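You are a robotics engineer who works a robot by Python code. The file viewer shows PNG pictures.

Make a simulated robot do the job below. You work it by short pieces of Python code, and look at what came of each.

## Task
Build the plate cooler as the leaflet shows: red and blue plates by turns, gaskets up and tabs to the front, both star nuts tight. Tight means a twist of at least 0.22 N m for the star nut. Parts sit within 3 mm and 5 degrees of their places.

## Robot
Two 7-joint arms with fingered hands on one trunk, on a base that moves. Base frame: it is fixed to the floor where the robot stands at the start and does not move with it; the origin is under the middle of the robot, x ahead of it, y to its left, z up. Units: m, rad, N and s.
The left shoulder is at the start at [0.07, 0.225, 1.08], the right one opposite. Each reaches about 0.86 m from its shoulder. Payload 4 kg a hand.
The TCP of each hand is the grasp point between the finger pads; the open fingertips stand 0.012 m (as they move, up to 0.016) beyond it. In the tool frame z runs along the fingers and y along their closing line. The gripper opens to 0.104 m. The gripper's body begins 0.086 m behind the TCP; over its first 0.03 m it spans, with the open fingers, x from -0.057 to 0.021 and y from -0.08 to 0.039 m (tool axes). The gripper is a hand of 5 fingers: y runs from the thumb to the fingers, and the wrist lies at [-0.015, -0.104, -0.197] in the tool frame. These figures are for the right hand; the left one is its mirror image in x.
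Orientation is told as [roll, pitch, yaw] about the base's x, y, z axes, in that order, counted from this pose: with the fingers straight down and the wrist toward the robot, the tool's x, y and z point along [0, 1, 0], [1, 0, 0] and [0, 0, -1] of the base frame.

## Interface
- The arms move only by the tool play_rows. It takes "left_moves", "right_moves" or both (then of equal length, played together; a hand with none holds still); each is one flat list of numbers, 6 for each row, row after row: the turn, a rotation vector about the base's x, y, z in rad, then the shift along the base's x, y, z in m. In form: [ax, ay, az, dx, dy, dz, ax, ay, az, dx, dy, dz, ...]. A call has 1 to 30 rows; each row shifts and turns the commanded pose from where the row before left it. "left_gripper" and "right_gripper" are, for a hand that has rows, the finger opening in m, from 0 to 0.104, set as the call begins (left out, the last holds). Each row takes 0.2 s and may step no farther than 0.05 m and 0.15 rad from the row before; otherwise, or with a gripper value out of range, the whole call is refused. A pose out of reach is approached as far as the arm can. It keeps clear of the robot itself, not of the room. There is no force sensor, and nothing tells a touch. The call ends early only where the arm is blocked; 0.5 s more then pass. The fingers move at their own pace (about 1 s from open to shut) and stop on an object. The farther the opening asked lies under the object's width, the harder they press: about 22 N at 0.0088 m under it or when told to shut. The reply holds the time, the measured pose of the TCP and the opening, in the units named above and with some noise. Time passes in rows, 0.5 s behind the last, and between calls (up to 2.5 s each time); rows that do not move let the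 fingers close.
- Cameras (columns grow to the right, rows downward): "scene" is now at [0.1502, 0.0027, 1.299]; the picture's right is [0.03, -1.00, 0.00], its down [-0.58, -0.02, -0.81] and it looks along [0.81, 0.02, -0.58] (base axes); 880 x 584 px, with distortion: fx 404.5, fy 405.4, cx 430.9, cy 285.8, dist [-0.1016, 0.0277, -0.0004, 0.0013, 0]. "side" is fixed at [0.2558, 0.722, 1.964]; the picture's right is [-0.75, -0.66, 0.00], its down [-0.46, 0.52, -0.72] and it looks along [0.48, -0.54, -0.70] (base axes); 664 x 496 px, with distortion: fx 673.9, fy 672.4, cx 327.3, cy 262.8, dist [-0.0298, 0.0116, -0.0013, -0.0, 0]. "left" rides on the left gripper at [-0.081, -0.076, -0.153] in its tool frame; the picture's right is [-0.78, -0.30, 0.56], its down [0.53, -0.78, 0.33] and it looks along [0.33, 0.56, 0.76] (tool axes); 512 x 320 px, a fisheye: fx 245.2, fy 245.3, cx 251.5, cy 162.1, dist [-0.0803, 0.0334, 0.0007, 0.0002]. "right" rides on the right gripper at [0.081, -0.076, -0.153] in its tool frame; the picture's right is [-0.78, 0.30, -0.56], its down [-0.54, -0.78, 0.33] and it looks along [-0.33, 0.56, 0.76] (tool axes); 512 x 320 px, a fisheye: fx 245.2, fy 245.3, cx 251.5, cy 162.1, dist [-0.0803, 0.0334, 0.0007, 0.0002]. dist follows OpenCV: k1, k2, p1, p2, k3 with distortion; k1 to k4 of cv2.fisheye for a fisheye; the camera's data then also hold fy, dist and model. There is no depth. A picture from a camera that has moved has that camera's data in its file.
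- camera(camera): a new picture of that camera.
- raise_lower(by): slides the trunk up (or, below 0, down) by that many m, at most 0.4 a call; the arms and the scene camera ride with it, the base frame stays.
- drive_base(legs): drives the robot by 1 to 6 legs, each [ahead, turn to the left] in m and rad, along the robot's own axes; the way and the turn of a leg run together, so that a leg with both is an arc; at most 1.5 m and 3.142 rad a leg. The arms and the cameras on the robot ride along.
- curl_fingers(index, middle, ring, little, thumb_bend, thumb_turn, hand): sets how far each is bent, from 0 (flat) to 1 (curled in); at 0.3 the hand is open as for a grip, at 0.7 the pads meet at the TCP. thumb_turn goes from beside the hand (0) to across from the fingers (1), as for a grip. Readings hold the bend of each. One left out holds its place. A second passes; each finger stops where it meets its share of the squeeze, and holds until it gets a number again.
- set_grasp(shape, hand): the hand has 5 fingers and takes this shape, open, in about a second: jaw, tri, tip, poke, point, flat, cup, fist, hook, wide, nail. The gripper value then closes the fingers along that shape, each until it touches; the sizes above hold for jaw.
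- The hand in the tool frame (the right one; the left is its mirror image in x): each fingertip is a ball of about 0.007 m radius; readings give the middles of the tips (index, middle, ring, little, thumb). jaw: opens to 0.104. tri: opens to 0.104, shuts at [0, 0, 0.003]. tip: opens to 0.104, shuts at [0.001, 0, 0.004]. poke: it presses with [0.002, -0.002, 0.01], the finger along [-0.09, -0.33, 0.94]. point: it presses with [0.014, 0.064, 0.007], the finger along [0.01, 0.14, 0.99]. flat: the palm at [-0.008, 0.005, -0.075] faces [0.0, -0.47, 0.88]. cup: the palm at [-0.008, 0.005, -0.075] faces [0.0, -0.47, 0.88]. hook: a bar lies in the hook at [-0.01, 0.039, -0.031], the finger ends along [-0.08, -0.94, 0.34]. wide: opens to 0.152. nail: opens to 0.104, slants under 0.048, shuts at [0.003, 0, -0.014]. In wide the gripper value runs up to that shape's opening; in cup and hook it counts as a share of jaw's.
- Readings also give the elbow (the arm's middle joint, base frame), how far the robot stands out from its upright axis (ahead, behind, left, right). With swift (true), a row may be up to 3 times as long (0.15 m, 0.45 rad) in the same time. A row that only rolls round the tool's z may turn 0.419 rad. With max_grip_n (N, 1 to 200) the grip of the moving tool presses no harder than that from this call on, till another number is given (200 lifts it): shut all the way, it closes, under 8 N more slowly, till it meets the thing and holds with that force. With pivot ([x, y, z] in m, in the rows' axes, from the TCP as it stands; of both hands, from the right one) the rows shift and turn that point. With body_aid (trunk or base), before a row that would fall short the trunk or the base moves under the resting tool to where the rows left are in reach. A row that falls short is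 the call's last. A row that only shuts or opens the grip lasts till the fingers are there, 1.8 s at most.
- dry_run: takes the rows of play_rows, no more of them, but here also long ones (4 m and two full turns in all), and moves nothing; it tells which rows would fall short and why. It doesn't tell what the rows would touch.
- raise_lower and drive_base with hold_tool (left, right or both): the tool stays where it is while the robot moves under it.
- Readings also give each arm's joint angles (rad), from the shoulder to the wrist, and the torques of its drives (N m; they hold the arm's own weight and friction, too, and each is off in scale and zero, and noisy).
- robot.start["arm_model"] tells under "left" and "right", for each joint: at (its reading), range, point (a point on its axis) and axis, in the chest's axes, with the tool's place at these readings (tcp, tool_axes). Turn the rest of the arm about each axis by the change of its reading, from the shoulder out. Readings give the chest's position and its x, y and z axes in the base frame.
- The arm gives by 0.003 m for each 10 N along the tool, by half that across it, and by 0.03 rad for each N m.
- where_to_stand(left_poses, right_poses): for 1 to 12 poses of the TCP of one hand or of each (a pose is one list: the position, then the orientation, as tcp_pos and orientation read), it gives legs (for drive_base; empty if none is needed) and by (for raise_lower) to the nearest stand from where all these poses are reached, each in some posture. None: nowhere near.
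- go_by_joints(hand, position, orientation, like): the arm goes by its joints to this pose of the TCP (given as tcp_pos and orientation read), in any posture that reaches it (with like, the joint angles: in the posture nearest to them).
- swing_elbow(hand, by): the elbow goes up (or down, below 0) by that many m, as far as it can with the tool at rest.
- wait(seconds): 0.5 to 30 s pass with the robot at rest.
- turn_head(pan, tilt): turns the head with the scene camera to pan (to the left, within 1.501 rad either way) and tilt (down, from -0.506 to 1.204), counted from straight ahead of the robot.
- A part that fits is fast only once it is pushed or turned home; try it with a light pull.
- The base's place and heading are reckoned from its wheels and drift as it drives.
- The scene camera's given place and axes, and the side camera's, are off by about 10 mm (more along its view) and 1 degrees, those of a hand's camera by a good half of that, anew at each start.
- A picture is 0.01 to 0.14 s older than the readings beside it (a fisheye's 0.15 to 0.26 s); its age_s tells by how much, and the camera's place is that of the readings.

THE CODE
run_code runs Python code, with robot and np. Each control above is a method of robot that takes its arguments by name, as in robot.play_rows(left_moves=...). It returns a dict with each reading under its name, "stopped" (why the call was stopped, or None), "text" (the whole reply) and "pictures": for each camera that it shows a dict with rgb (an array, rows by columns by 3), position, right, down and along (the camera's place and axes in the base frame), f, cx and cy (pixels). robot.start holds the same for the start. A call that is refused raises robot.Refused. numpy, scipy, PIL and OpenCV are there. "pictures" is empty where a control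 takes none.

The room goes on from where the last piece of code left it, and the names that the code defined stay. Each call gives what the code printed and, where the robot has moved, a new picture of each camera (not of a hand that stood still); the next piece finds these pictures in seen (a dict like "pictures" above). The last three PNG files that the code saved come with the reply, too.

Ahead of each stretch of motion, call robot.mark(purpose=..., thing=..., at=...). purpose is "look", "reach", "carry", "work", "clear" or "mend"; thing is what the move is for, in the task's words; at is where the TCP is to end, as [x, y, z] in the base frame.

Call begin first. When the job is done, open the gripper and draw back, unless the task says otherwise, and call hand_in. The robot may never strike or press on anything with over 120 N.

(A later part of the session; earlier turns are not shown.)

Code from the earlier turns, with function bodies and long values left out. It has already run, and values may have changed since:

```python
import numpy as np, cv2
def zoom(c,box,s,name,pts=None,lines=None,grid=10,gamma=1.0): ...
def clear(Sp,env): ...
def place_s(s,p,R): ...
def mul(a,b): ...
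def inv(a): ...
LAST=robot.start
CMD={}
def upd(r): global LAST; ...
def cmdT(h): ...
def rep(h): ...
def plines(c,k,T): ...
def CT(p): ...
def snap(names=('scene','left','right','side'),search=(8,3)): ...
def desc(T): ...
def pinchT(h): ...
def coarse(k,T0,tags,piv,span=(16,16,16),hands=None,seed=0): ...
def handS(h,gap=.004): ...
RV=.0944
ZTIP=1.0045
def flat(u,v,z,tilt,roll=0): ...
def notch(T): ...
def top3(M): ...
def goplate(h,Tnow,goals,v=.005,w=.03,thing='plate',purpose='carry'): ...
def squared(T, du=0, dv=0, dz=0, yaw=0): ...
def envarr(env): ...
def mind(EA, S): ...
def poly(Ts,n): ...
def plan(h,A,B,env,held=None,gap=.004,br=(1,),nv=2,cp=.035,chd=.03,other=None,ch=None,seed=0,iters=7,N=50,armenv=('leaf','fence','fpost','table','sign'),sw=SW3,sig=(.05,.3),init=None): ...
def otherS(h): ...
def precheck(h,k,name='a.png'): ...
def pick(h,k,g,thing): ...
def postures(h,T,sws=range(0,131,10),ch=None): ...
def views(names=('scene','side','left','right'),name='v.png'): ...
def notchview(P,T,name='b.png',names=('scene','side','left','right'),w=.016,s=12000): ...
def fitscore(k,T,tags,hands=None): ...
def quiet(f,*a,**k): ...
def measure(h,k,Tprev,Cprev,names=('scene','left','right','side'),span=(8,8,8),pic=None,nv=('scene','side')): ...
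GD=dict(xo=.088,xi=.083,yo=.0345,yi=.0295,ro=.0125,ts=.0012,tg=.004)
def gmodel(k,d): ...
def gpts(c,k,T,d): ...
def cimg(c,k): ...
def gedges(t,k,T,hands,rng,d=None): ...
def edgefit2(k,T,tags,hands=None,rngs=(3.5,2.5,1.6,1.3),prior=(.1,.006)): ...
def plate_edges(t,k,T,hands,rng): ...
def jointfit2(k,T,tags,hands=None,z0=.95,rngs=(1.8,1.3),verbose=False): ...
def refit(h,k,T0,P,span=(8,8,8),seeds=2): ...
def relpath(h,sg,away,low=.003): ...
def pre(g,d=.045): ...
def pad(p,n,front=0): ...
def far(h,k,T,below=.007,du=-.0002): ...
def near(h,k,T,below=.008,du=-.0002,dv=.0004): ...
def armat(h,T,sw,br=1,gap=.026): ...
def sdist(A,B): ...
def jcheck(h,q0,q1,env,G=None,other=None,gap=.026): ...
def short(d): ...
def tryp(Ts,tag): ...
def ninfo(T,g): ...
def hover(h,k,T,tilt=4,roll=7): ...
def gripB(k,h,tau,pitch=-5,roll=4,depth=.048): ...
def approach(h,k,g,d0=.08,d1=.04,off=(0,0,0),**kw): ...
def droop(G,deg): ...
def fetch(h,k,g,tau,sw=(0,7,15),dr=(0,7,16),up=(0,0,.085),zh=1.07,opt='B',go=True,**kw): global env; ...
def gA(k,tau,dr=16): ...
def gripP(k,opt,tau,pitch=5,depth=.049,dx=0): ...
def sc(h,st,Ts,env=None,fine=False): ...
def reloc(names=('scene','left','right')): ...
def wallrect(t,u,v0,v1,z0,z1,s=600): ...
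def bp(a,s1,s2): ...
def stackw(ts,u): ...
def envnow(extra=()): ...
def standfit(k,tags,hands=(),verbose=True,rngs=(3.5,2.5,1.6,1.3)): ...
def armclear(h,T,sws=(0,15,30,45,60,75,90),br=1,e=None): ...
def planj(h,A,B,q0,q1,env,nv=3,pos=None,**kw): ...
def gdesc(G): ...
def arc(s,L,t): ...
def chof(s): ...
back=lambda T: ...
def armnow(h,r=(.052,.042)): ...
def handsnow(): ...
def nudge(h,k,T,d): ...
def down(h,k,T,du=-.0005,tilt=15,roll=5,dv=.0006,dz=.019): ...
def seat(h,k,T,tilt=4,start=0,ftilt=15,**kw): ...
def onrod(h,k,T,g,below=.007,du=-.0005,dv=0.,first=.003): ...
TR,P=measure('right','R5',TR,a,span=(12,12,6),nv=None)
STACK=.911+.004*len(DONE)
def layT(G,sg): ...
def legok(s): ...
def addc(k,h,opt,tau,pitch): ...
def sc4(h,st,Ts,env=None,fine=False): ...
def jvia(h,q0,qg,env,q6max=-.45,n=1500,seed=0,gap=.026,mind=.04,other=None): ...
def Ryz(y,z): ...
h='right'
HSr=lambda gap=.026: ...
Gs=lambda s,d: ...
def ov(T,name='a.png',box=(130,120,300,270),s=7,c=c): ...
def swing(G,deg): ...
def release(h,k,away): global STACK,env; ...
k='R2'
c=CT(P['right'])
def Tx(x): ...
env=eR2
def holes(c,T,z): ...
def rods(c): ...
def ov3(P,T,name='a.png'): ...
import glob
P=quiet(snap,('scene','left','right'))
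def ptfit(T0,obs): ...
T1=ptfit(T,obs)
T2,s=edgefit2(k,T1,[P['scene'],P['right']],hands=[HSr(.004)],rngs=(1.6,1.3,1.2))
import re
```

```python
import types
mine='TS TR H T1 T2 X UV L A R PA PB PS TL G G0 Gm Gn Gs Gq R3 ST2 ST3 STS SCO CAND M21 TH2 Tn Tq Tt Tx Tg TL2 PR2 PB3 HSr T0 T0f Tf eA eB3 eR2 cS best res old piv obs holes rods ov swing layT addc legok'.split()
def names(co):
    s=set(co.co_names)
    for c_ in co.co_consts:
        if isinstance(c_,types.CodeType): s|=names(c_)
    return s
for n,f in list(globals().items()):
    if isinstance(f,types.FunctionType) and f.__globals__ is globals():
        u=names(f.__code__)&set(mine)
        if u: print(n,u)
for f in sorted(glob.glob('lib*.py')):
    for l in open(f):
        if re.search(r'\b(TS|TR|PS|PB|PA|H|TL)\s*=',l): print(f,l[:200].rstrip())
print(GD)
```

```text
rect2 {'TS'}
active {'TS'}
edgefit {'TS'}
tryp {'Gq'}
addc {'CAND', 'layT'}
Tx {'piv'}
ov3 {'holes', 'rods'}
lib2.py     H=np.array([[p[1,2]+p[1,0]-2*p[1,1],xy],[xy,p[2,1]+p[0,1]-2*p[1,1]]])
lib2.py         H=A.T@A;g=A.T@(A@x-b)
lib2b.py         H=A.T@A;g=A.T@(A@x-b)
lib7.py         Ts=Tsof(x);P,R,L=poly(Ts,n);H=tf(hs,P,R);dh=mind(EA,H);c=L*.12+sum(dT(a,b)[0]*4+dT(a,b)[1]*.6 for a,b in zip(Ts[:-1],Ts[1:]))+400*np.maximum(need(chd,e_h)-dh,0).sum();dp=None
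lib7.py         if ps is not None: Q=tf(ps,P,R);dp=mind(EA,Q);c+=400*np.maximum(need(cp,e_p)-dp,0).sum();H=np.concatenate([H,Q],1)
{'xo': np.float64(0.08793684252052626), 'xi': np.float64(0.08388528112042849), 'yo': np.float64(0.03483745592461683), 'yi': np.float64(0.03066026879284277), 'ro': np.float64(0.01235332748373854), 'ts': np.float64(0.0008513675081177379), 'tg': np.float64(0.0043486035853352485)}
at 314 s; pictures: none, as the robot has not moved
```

```python
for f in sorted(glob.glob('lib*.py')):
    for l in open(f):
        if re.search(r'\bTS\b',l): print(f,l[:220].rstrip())
TS=.0015
fits={}
for nm in('scene','right'):
    Tq,s=edgefit2(k,T1,[P[nm]],rngs=(2.5,1.6,1.3,1.2),prior=(.2,.02));print(nm,desc(Tq),s);notch(Tq);fits[nm]=Tq
Tq,s=edgefit2(k,fits['right'],[P['scene'],P['right']],rngs=(1.6,1.3,1.2));print('both',desc(Tq),s);notch(Tq);Tr_=fits['right']
c=CT(P['right']);zoom(c,(110,140,330,320),6,'b.png',lines=[plines(c,k,Tr_)]+holes(c,Tr_,0.),gamma=.8)
c=CT(P['scene']);zoom(c,(440,195,595,275),10,'a.png',lines=[plines(c,k,(Tr_[0]+Tr_[1][:,2]*.0015,Tr_[1]))]+holes(c,Tr_,0.0015),gamma=.8)
```

```text
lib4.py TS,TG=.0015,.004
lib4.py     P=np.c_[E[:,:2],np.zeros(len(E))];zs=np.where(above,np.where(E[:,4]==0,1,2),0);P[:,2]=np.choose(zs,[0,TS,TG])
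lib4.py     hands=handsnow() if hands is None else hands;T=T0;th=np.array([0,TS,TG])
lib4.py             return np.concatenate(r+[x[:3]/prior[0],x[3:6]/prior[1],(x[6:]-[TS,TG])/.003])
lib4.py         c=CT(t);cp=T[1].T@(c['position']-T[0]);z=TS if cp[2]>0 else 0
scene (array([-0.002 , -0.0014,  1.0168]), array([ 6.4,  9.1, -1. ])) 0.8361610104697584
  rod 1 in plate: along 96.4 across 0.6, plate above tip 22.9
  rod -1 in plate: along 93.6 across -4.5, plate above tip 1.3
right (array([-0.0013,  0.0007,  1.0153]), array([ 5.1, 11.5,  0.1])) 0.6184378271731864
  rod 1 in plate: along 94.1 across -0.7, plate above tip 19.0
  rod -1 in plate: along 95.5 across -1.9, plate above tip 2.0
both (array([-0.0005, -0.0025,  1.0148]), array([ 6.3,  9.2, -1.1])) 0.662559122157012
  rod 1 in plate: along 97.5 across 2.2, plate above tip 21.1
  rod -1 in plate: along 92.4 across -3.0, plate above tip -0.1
at 314 s; pictures: b.png, a.png
```

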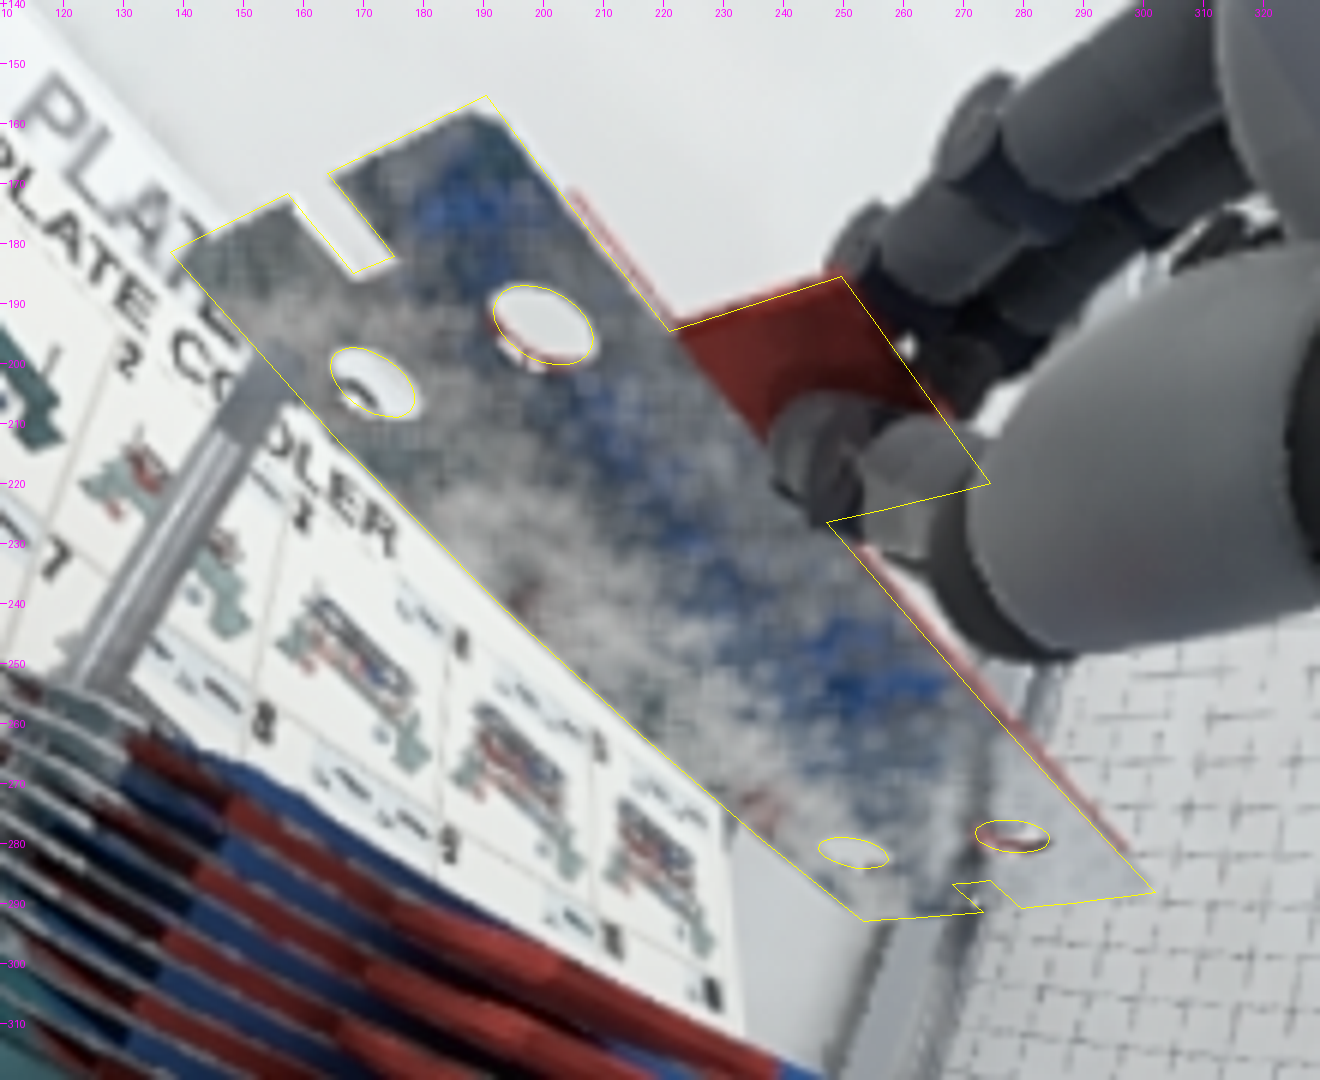

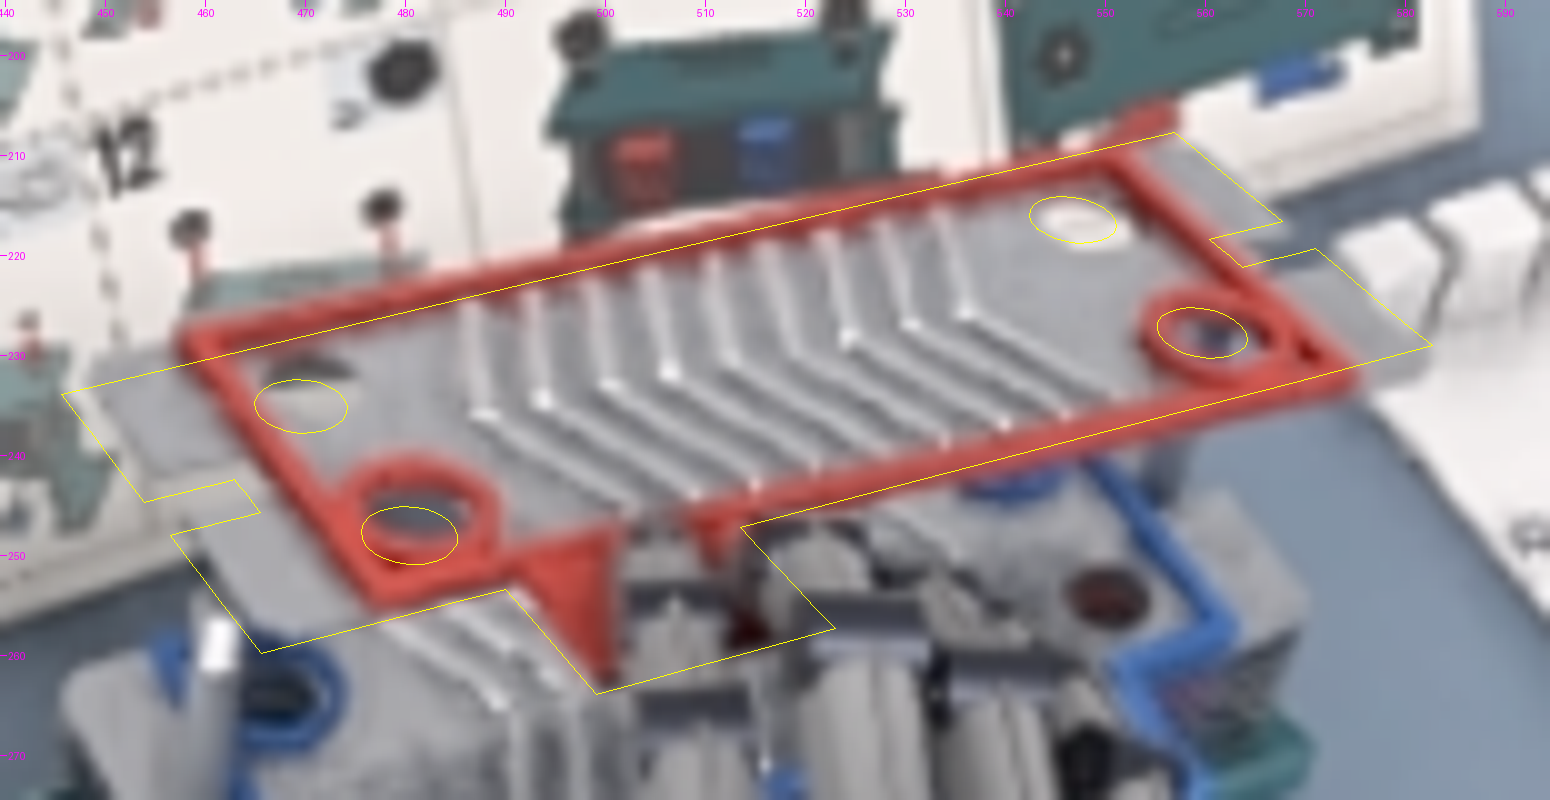

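```python
def two(T):
    P=quiet(snap,('scene','left','right'));fits={}
    for nm in('scene','right'):
        Tq,s=edgefit2(k,T,[P[nm]],rngs=(3.5,2.5,1.6,1.3,1.2),prior=(.2,.01));print(nm,desc(Tq),round(s,2));notch(Tq);fits[nm]=Tq
    return P,fits
r=robot.wait(seconds=1.0);cm=dict(CMD);upd(r);print(r['right_fingertips']);rep(h)
P,fits=two(T1)
```

```text
[[0.0047, 0.0072, 0.0032], [-0.0127, 0.0053, 0.003], [-0.0279, -0.0005, 0.0], [-0.0425, 0.0022, -0.0124], [-0.0004, -0.0076, 0.0022]]
right at [-0.0498  0.0442  1.03  ] err mm [-0.3  1.   0.2] rot [-0.     0.005  0.003] gap 0.0 q [0.237, 0.831, -1.299, 1.768, -1.834, -1.716, 2.018] elb [-0.38 -0.14  1.08] t 315.0
scene (array([-0.0026, -0.0009,  1.0176]), array([ 6.6,  8.7, -1.1])) 0.85
  rod 1 in plate: along 95.9 across 0.0, plate above tip 24.0
  rod -1 in plate: along 94.1 across -5.3, plate above tip 1.7
right (array([-0.0042,  0.0006,  1.0146]), array([ 5.8,  9.5, -0.7])) 0.61
  rod 1 in plate: along 94.3 across -2.2, plate above tip 19.2
  rod -1 in plate: along 95.5 across -6.3, plate above tip -0.5
at 315 s; pictures: scene, side
```

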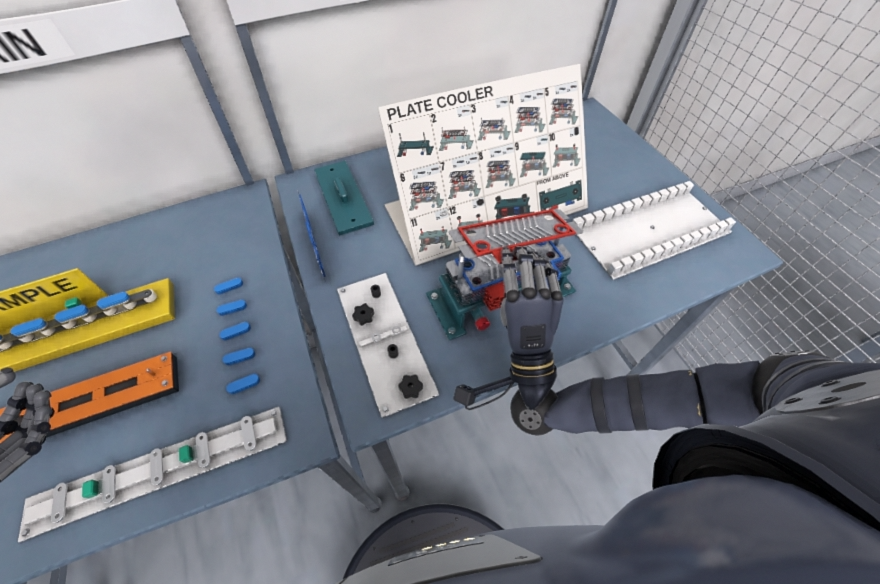

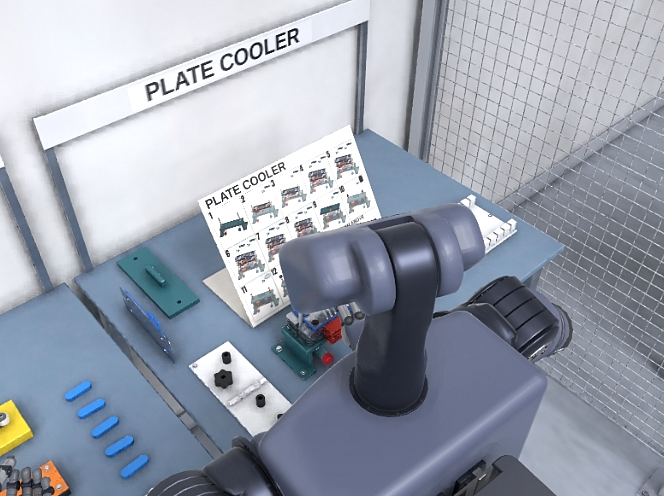

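```python
T,P=measure(h,k,fits['scene'],cmdT(h),span=(3,3,3),nv=None)
a=goplate(h,T,[squared(T,-.0004,.0005,.004)],v=.003,w=.02,thing='red plate');upd(robot.wait(seconds=.6));T,P=measure(h,k,T,a,span=(4,4,4),pic='a.png');print(LAST['right_fingertips'])
```

```text
scores [(0.74, 1.016), (0.74, 1.016), (0.74, 1.016)]
joint [('S109', '104:0.08', '283:0.11', '13:0.29'), ('L109', '66:0.10', '76:0.14', '10:0.12'), ('R109', '40:0.12', '118:0.15', '30:0.19')]
plate (array([-0.0007, -0.001 ,  1.0162]), array([ 6.3,  9. , -1.4])) moved in hand [ 2.  -0.1 -1.4] [-0.3  0.4 -0.3]
  rod 1 in plate: along 96.0 across 2.6, plate above tip 22.5
  rod -1 in plate: along 93.9 across -3.9, plate above tip 1.0
3 rows (np.float64(0.0413), 'tray', 1) every row is in reach
right at [-0.0507  0.0427  1.0322] err mm [-0.  -0.5 -1.6] rot [ 0.001  0.004 -0.005] gap 0.0 q [0.241, 0.853, -1.302, 1.782, -1.84, -1.703, 2.039] elb [-0.38 -0.15  1.08] t 315.9
scores [(0.76, 1.0226), (0.76, 1.0226), (0.23, 1.0174)]
joint [('S110', '104:0.06', '285:0.19', '18:0.28'), ('L110', '66:0.11', '95:0.39', '13:0.18'), ('R110', '42:0.11', '118:0.29', '29:0.14')]
plate (array([0.001 , 0.0003, 1.0228]), array([-3.2, 12.6,  1.5])) moved in hand [1.1 1.2 4.4] [-9.2  3.3  1.9]
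  rod 1 in plate: along 94.3 across -2.0, plate above tip 13.0
  rod -1 in plate: along 94.8 across 4.1, plate above tip 24.1
[[0.0074, 0.0055, 0.0039], [-0.01, 0.0059, 0.0042], [-0.0279, -0.0005, 0.0], [-0.0425, 0.0022, -0.0124], [-0.0004, -0.0076, 0.0022]]
at 317 s; pictures: scene, right, side, a.png, b.png
```

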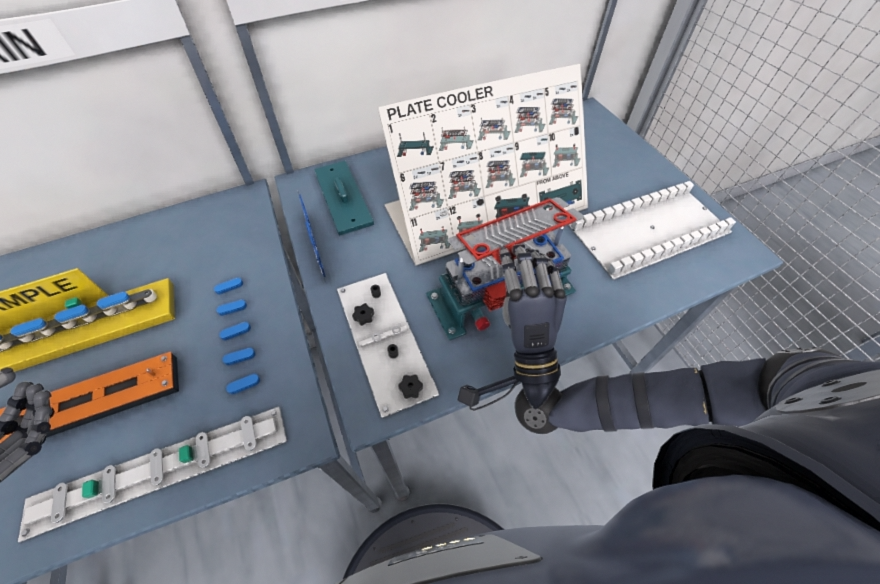

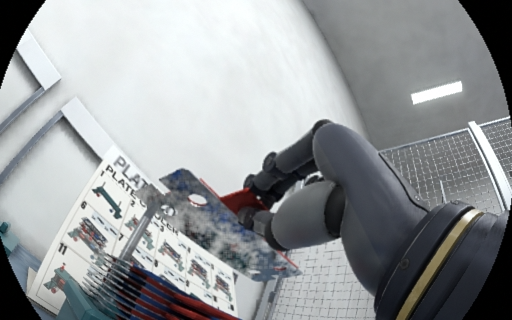

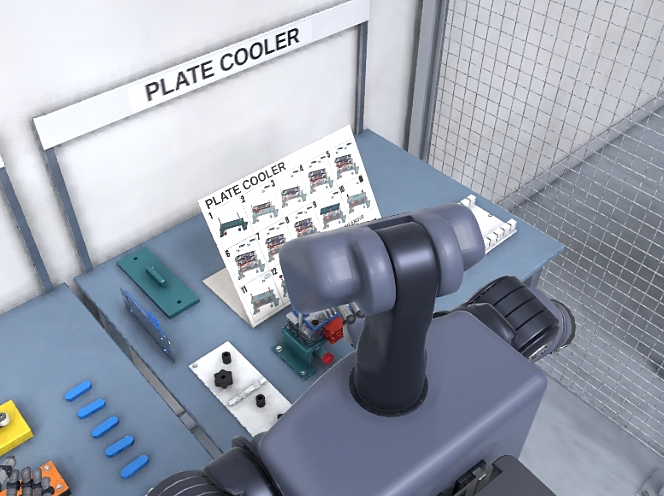

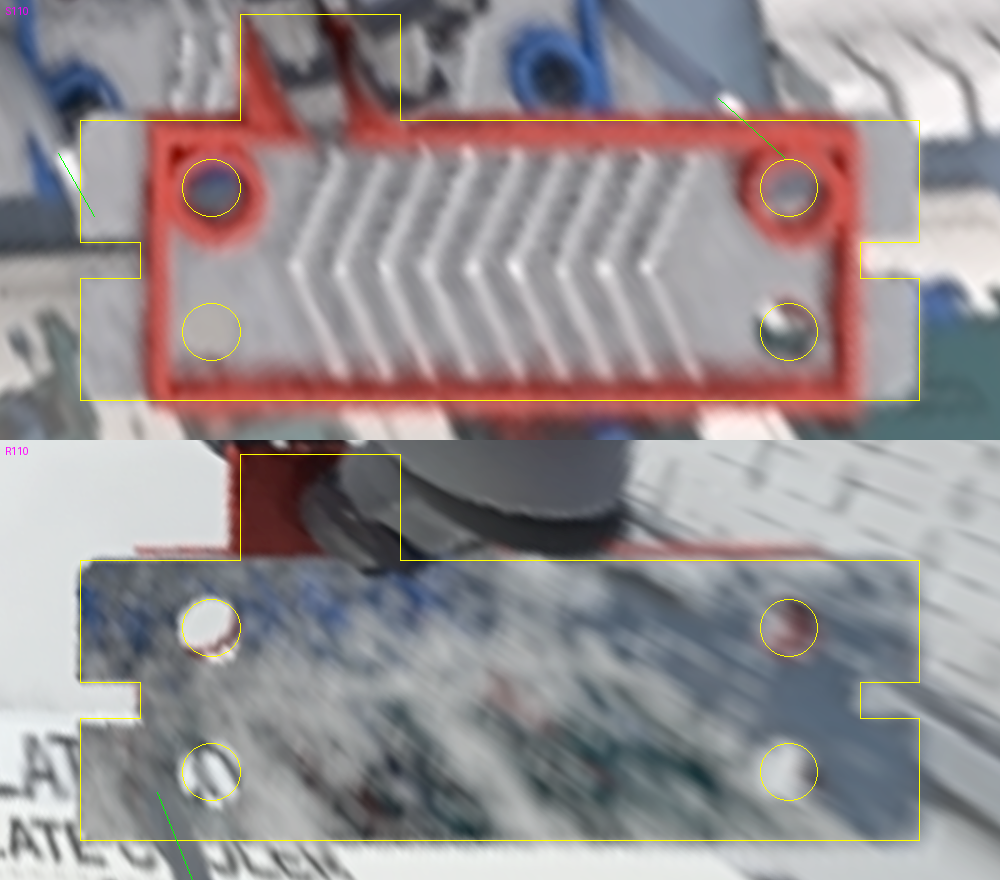

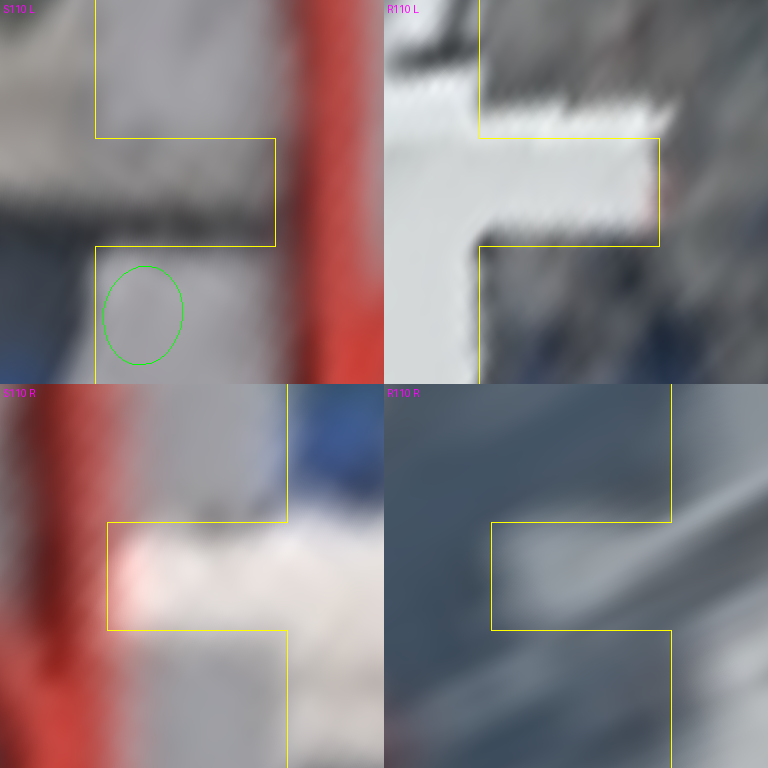

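```python
Tq=T
for i in range(5):
    r=upd(robot.wait(seconds=.5));Pq=quiet(snap,('scene',));cs=[edgefit2(k,S_,[Pq['scene']],prior=(.2,.004)) for S_ in(Tq,coarse(k,Tq,[Pq['scene']],pinchT(h),span=(12,8,5),seed=0))];Tq,s=max(cs,key=lambda x:x[1])
    print(r['time_s'],np.array(r['right_fingertips'])[[0,1,4]].tolist(),r['right_bend'],desc(Tq),round(s,2))
```

```text
317.0 [[0.0074, 0.0055, 0.0039], [-0.01, 0.0059, 0.0042], [-0.0004, -0.0076, 0.0022]] [0.7, 0.7, 0.72, 0.72, 0.69, 1.0] (array([-0.0002,  0.0006,  1.0238]), array([-3.1, 12.3,  1.7])) 0.87
317.5 [[0.0074, 0.0055, 0.0039], [-0.01, 0.0059, 0.0042], [0.0009, -0.0078, 0.0021]] [0.7, 0.7, 0.72, 0.72, 0.69, 1.0] (array([0.0001, 0.0007, 1.0234]), array([-2.7, 12.1,  1.7])) 0.87
318.0 [[0.0074, 0.0055, 0.0039], [-0.0108, 0.0065, 0.0033], [0.0009, -0.0078, 0.0021]] [0.7, 0.7, 0.72, 0.72, 0.69, 1.0] (array([-0.0001,  0.0009,  1.0236]), array([-2.6, 12.1,  1.8])) 0.87
318.6 [[0.0074, 0.0055, 0.0039], [-0.0119, 0.0054, 0.0041], [0.0006, -0.0081, 0.0031]] [0.7, 0.7, 0.72, 0.72, 0.7, 1.0] (array([0.001 , 0.0006, 1.0223]), array([-1.6, 11.3,  2. ])) 0.86
319.1 [[0.0074, 0.0055, 0.0039], [-0.0075, 0.0066, 0.0042], [0.0014, -0.0074, 0.0031]] [0.7, 0.7, 0.72, 0.72, 0.7, 1.0] (array([0.0007, 0.0021, 1.0235]), array([-2. , 11.6,  2.7])) 0.87
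at 319 s; pictures: scene, side
```

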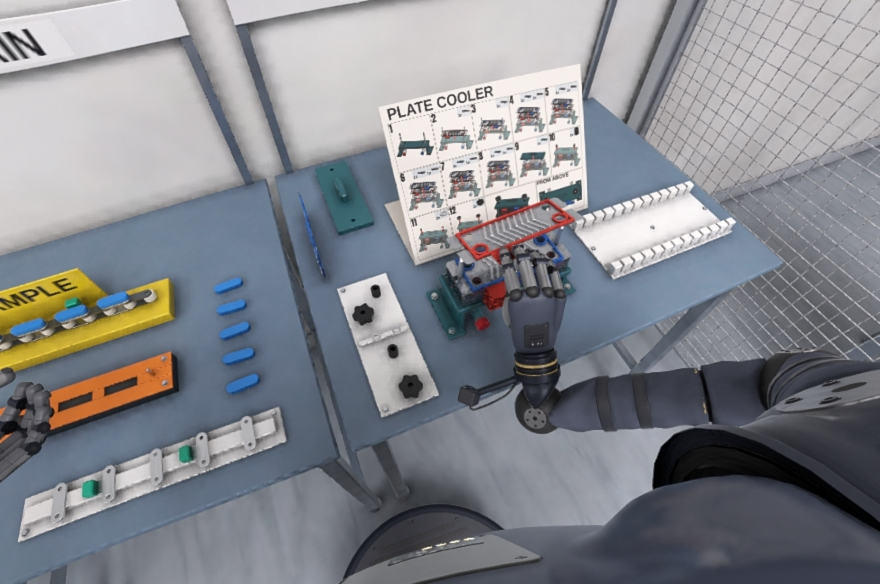

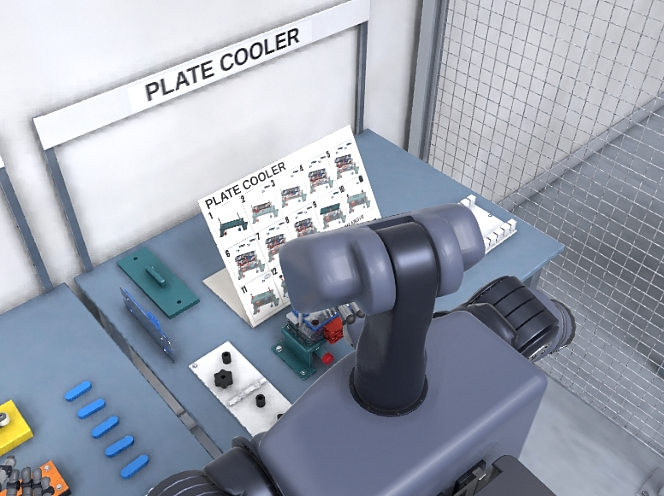

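```python
T,P=measure(h,k,Tq,cmdT(h),span=(3,3,3),nv=None)
ro=-5;tl=desc(T)[1][1];zc=lambda hz:ZTIP+hz-RV*np.tan(np.radians(ro))
a=goplate(h,T,[squared(flat(0,0,zc(.003),tl,ro),-.0005,-.0003),squared(flat(0,0,zc(-.006),tl,ro),-.0005,-.0003)],v=[.005,.005],w=.03,thing='red plate')
T,P=measure(h,k,T,a,span=(10,6,6),pic='a.png')
```

```text
scores [(0.75, 1.0219), (0.75, 1.0219), (0.75, 1.0219)]
joint [('S116', '104:0.06', '285:0.12', '16:0.24'), ('L116', '66:0.10', '103:0.26', '12:0.19'), ('R116', '44:0.12', '118:0.28', '27:0.18')]
plate (array([0.0015, 0.0021, 1.0226]), array([-2.2, 11.9,  2.4])) moved in hand [ 0.8 -0.1 -0.9] [-0.2  0.3 -0.2]
  rod 1 in plate: along 92.4 across -2.8, plate above tip 14.4
  rod -1 in plate: along 96.4 across 6.0, plate above tip 22.5
6 rows (np.float64(0.0271), 'tray', 6) every row is in reach
right at [-0.0525  0.0434  1.0146] err mm [-1.8 -0.2 -1. ] rot [0.001 0.002 0.002] gap 0.0 q [0.248, 0.812, -1.328, 1.7, -1.857, -1.737, 2.009] elb [-0.37 -0.14  1.07] t 320.6
scores [(0.82, 1.0066), (0.82, 1.0066), (0.82, 1.0066)]
joint [('S117', '104:0.05', '285:0.11', '1:0.12'), ('L117', '66:0.10', '84:0.25', '0:0.00'), ('R117', '24:0.12', '118:0.22', '25:0.10')]
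plate (array([0.0003, 0.0001, 1.005 ]), array([-2.9, 10.9,  0.2])) moved in hand [ 2.6  0.3 -2.4] [ 2.1 -1.   0.6]
  rod 1 in plate: along 94.4 across -0.5, plate above tip -4.4
  rod -1 in plate: along 94.6 across 1.2, plate above tip 5.4
at 321 s; pictures: scene, right, side, a.png, b.png
```

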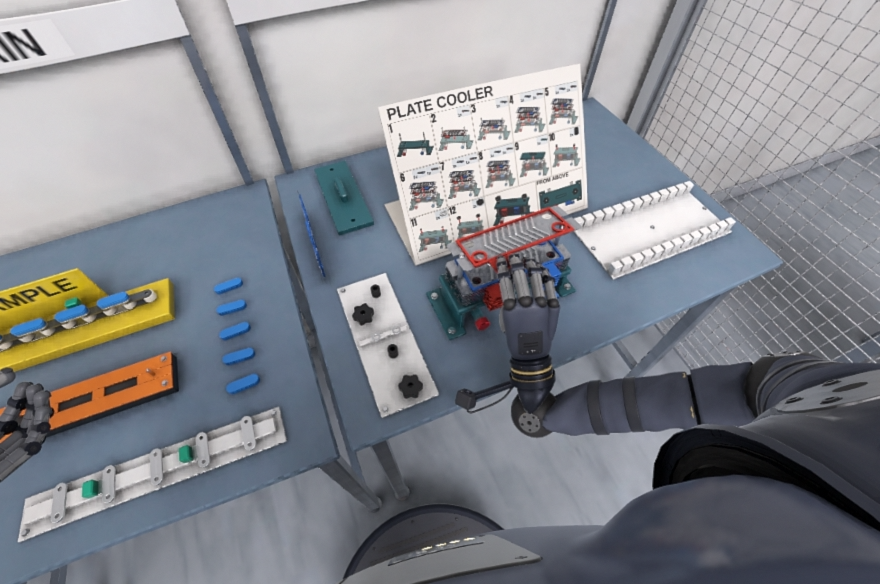

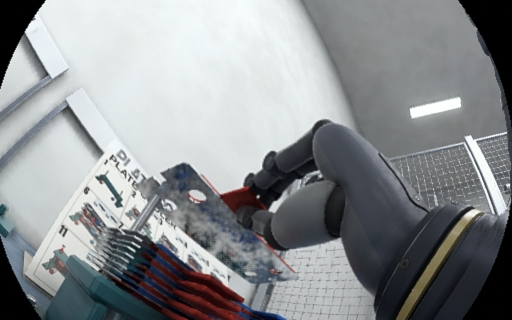

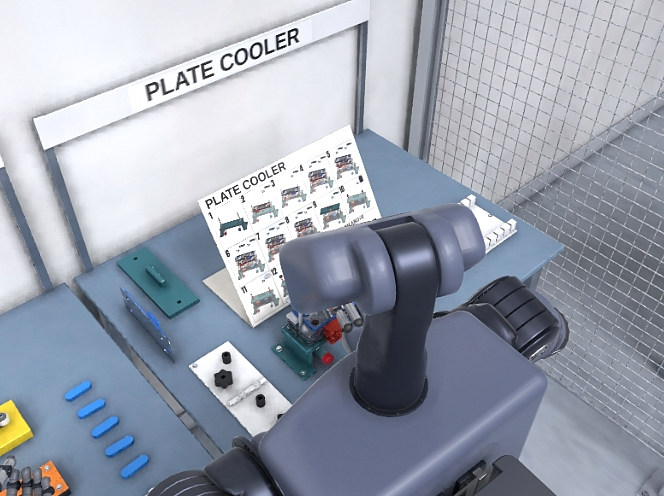

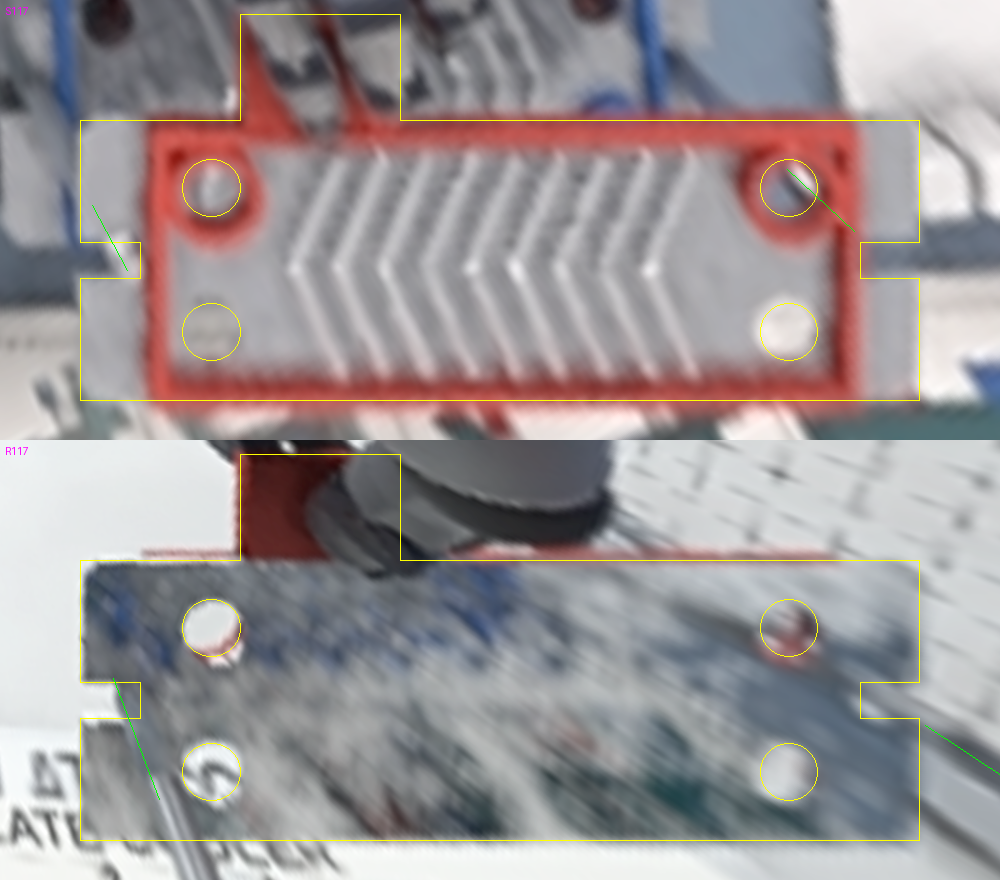

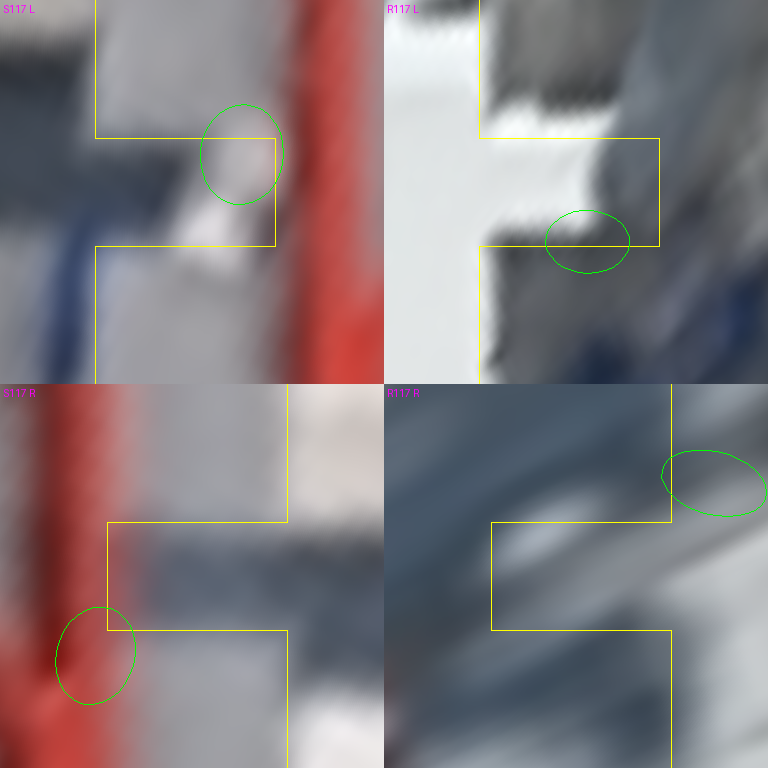

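```python
a=goplate(h,T,[squared(T,-.0005,0,-.002),squared(flat(0,0,ZTIP-.009,11,0),-.0005,0)],v=[.004,.005],w=.03,thing='red plate')
T,P=measure(h,k,T,a,span=(10,6,6),pic='a.png')
```

```text
4 rows (np.float64(0.0231), 'tray', 4) every row is in reach
right at [-0.0522  0.044   1.0087] err mm [-1.1  0.6  0.3] rot [0.001 0.001 0.002] gap 0.0 q [0.239, 0.787, -1.321, 1.679, -1.84, -1.758, 2.042] elb [-0.38 -0.13  1.06] t 321.9
scores [(0.74, 0.9952), (0.72, 0.9956), (0.71, 0.9955)]
joint [('S118', '106:0.05', '284:0.10', '2:0.33'), ('L118', '66:0.12', '49:0.21', '0:0.00'), ('R118', '16:0.08', '117:0.25', '25:0.12')]
plate (array([-0.0007,  0.0005,  0.9956]), array([2.3, 9.4, 0.1])) moved in hand [-1.  -0.3 -1.2] [ 2.3 -1.6 -0.1]
  rod 1 in plate: along 93.9 across -0.6, plate above tip -5.2
  rod -1 in plate: along 95.0 across -0.9, plate above tip -12.9
at 322 s; pictures: scene, right, side, a.png, b.png
```

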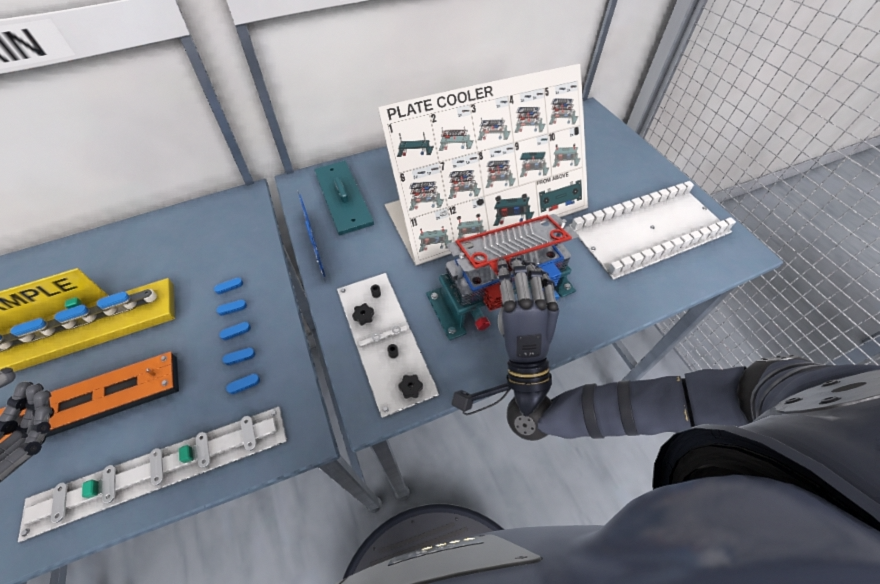

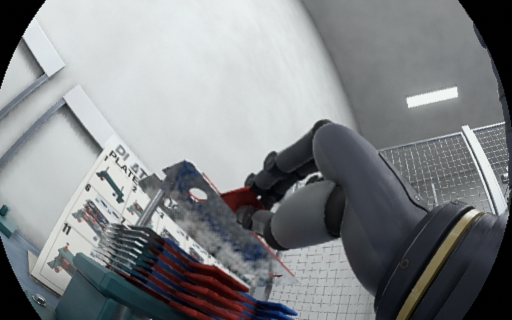

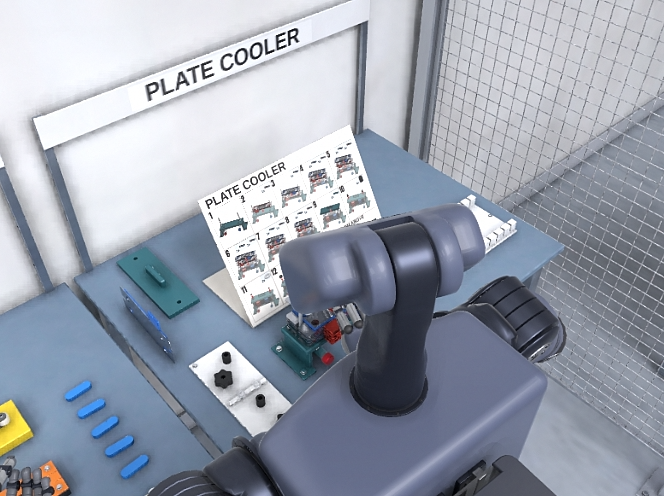

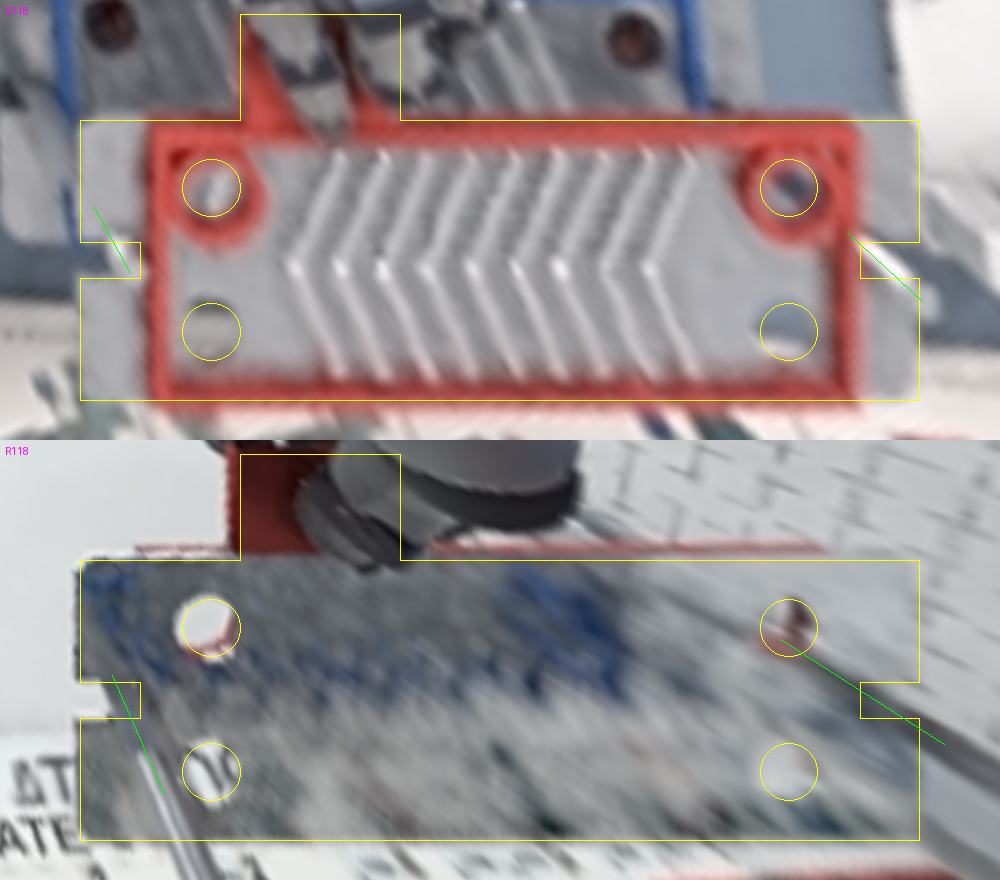

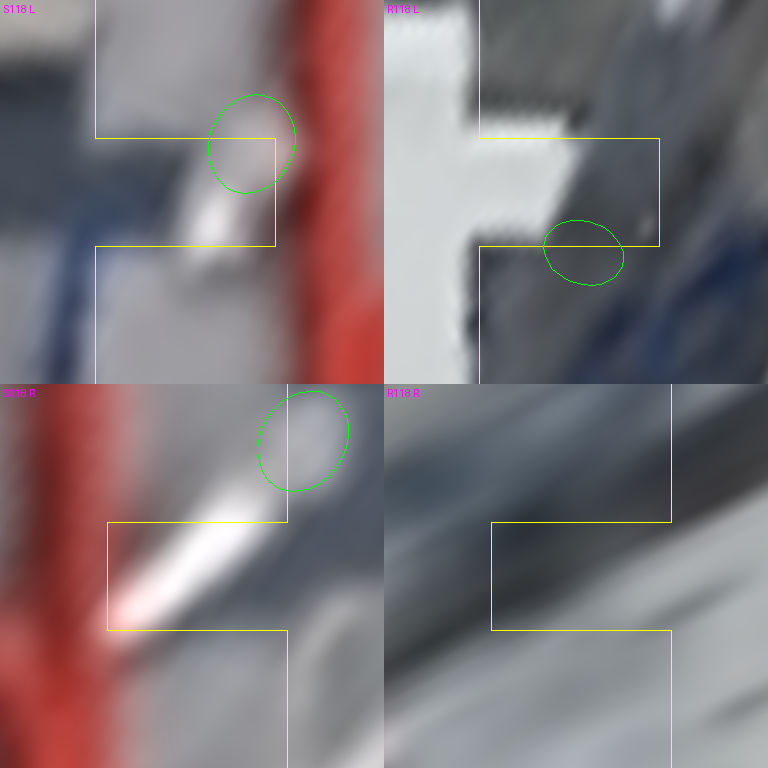

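```python
Gn=mul(inv(T),cmdT(h));Tt=mul(flat(0,0,STACK+.019,16,5),Gn);print(gdesc(Gn),clear(place_s(handS(h,.004),*Tt),env),clear(place_s(handS(h,.004)[-7:],*Tt),env))
T,P=down(h,k,T,du=-.0006,tilt=16,roll=4,dv=0.)
```

```text
('pinch', array([43.3, 51.6,  2.7]), 'tau 19.5 pitch 15.1 roll -4.0') (np.float64(0.011896805679671005), 'tabR') (np.float64(0.03035868069212321), 'tray')
4 rows (np.float64(0.0111), 'tabR', 4) every row is in reach
right at [-0.052   0.0424  0.9884] err mm [-2.5  0.4 -1.3] rot [ 0.001  0.003 -0.003] gap 0.0 q [0.216, 0.805, -1.321, 1.721, -1.756, -1.698, 2.037] elb [-0.38 -0.14  1.07] t 322.9
scores [(0.61, 0.9676), (0.5, 0.9676), (0.5, 0.9676)]
joint [('S119', '106:0.04', '281:0.12', '15:0.28'), ('L119', '64:0.11', '11:0.60', '6:0.29'), ('R119', '10:0.08', '117:0.24', '9:0.08')]
plate (array([ 0.0003, -0.0008,  0.9685]), array([ 5.5, 13.4,  0.6])) moved in hand [ 2.3 -0.6  0.2] [ 1.5 -2.6 -0.2]
  rod 1 in plate: along 95.7 across 0.4, plate above tip -26.7
  rod -1 in plate: along 94.0 across 0.3, plate above tip -45.0
at 323 s; pictures: scene, right, side
```

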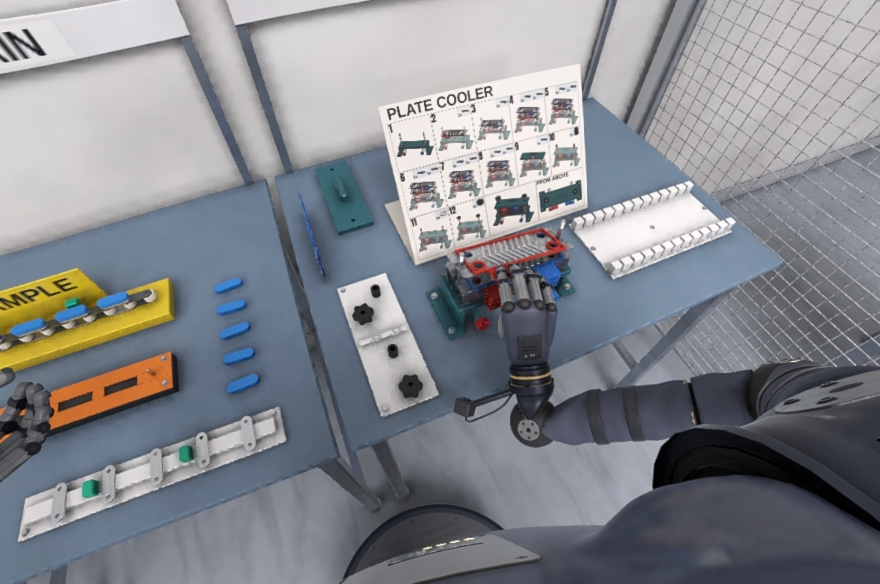

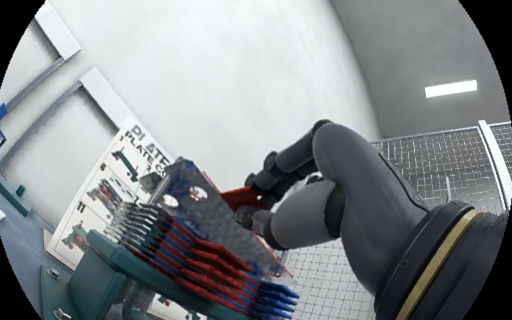

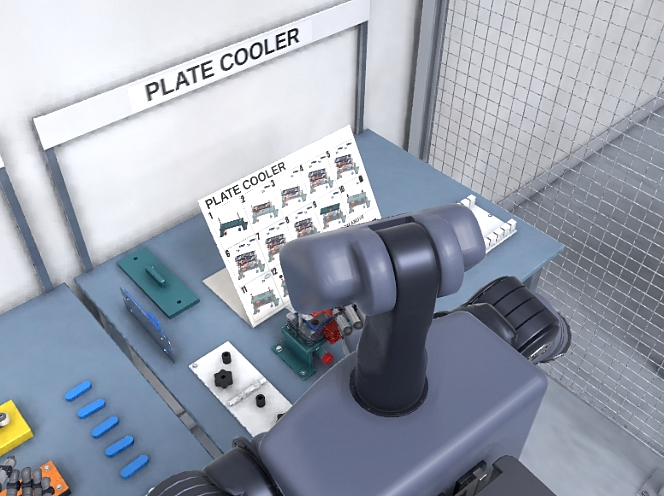

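```python
T=release(h,k,[-.015,.015,.06])
```

```text
(np.float64(0.0047), 'tabR', 3) every row is in reach
right at [-0.0937  0.057   1.0464] err mm [-1.3  0.  -0.3] rot [-0.001  0.004 -0.   ] gap 0.0134 q [0.171, 0.906, -1.349, 2.004, -1.805, -1.717, 1.847] elb [-0.4  -0.16  1.09] t 325.4
lies (array([-0.0018,  0.0007,  0.9516]), array([ 0.1, -0.3,  0.3])) 0.72
  rod 1 in plate: along 93.7 across -2.2, plate above tip -52.8
  rod -1 in plate: along 95.1 across -1.3, plate above tip -53.0
at 325 s; pictures: scene, right, side, b.png
```

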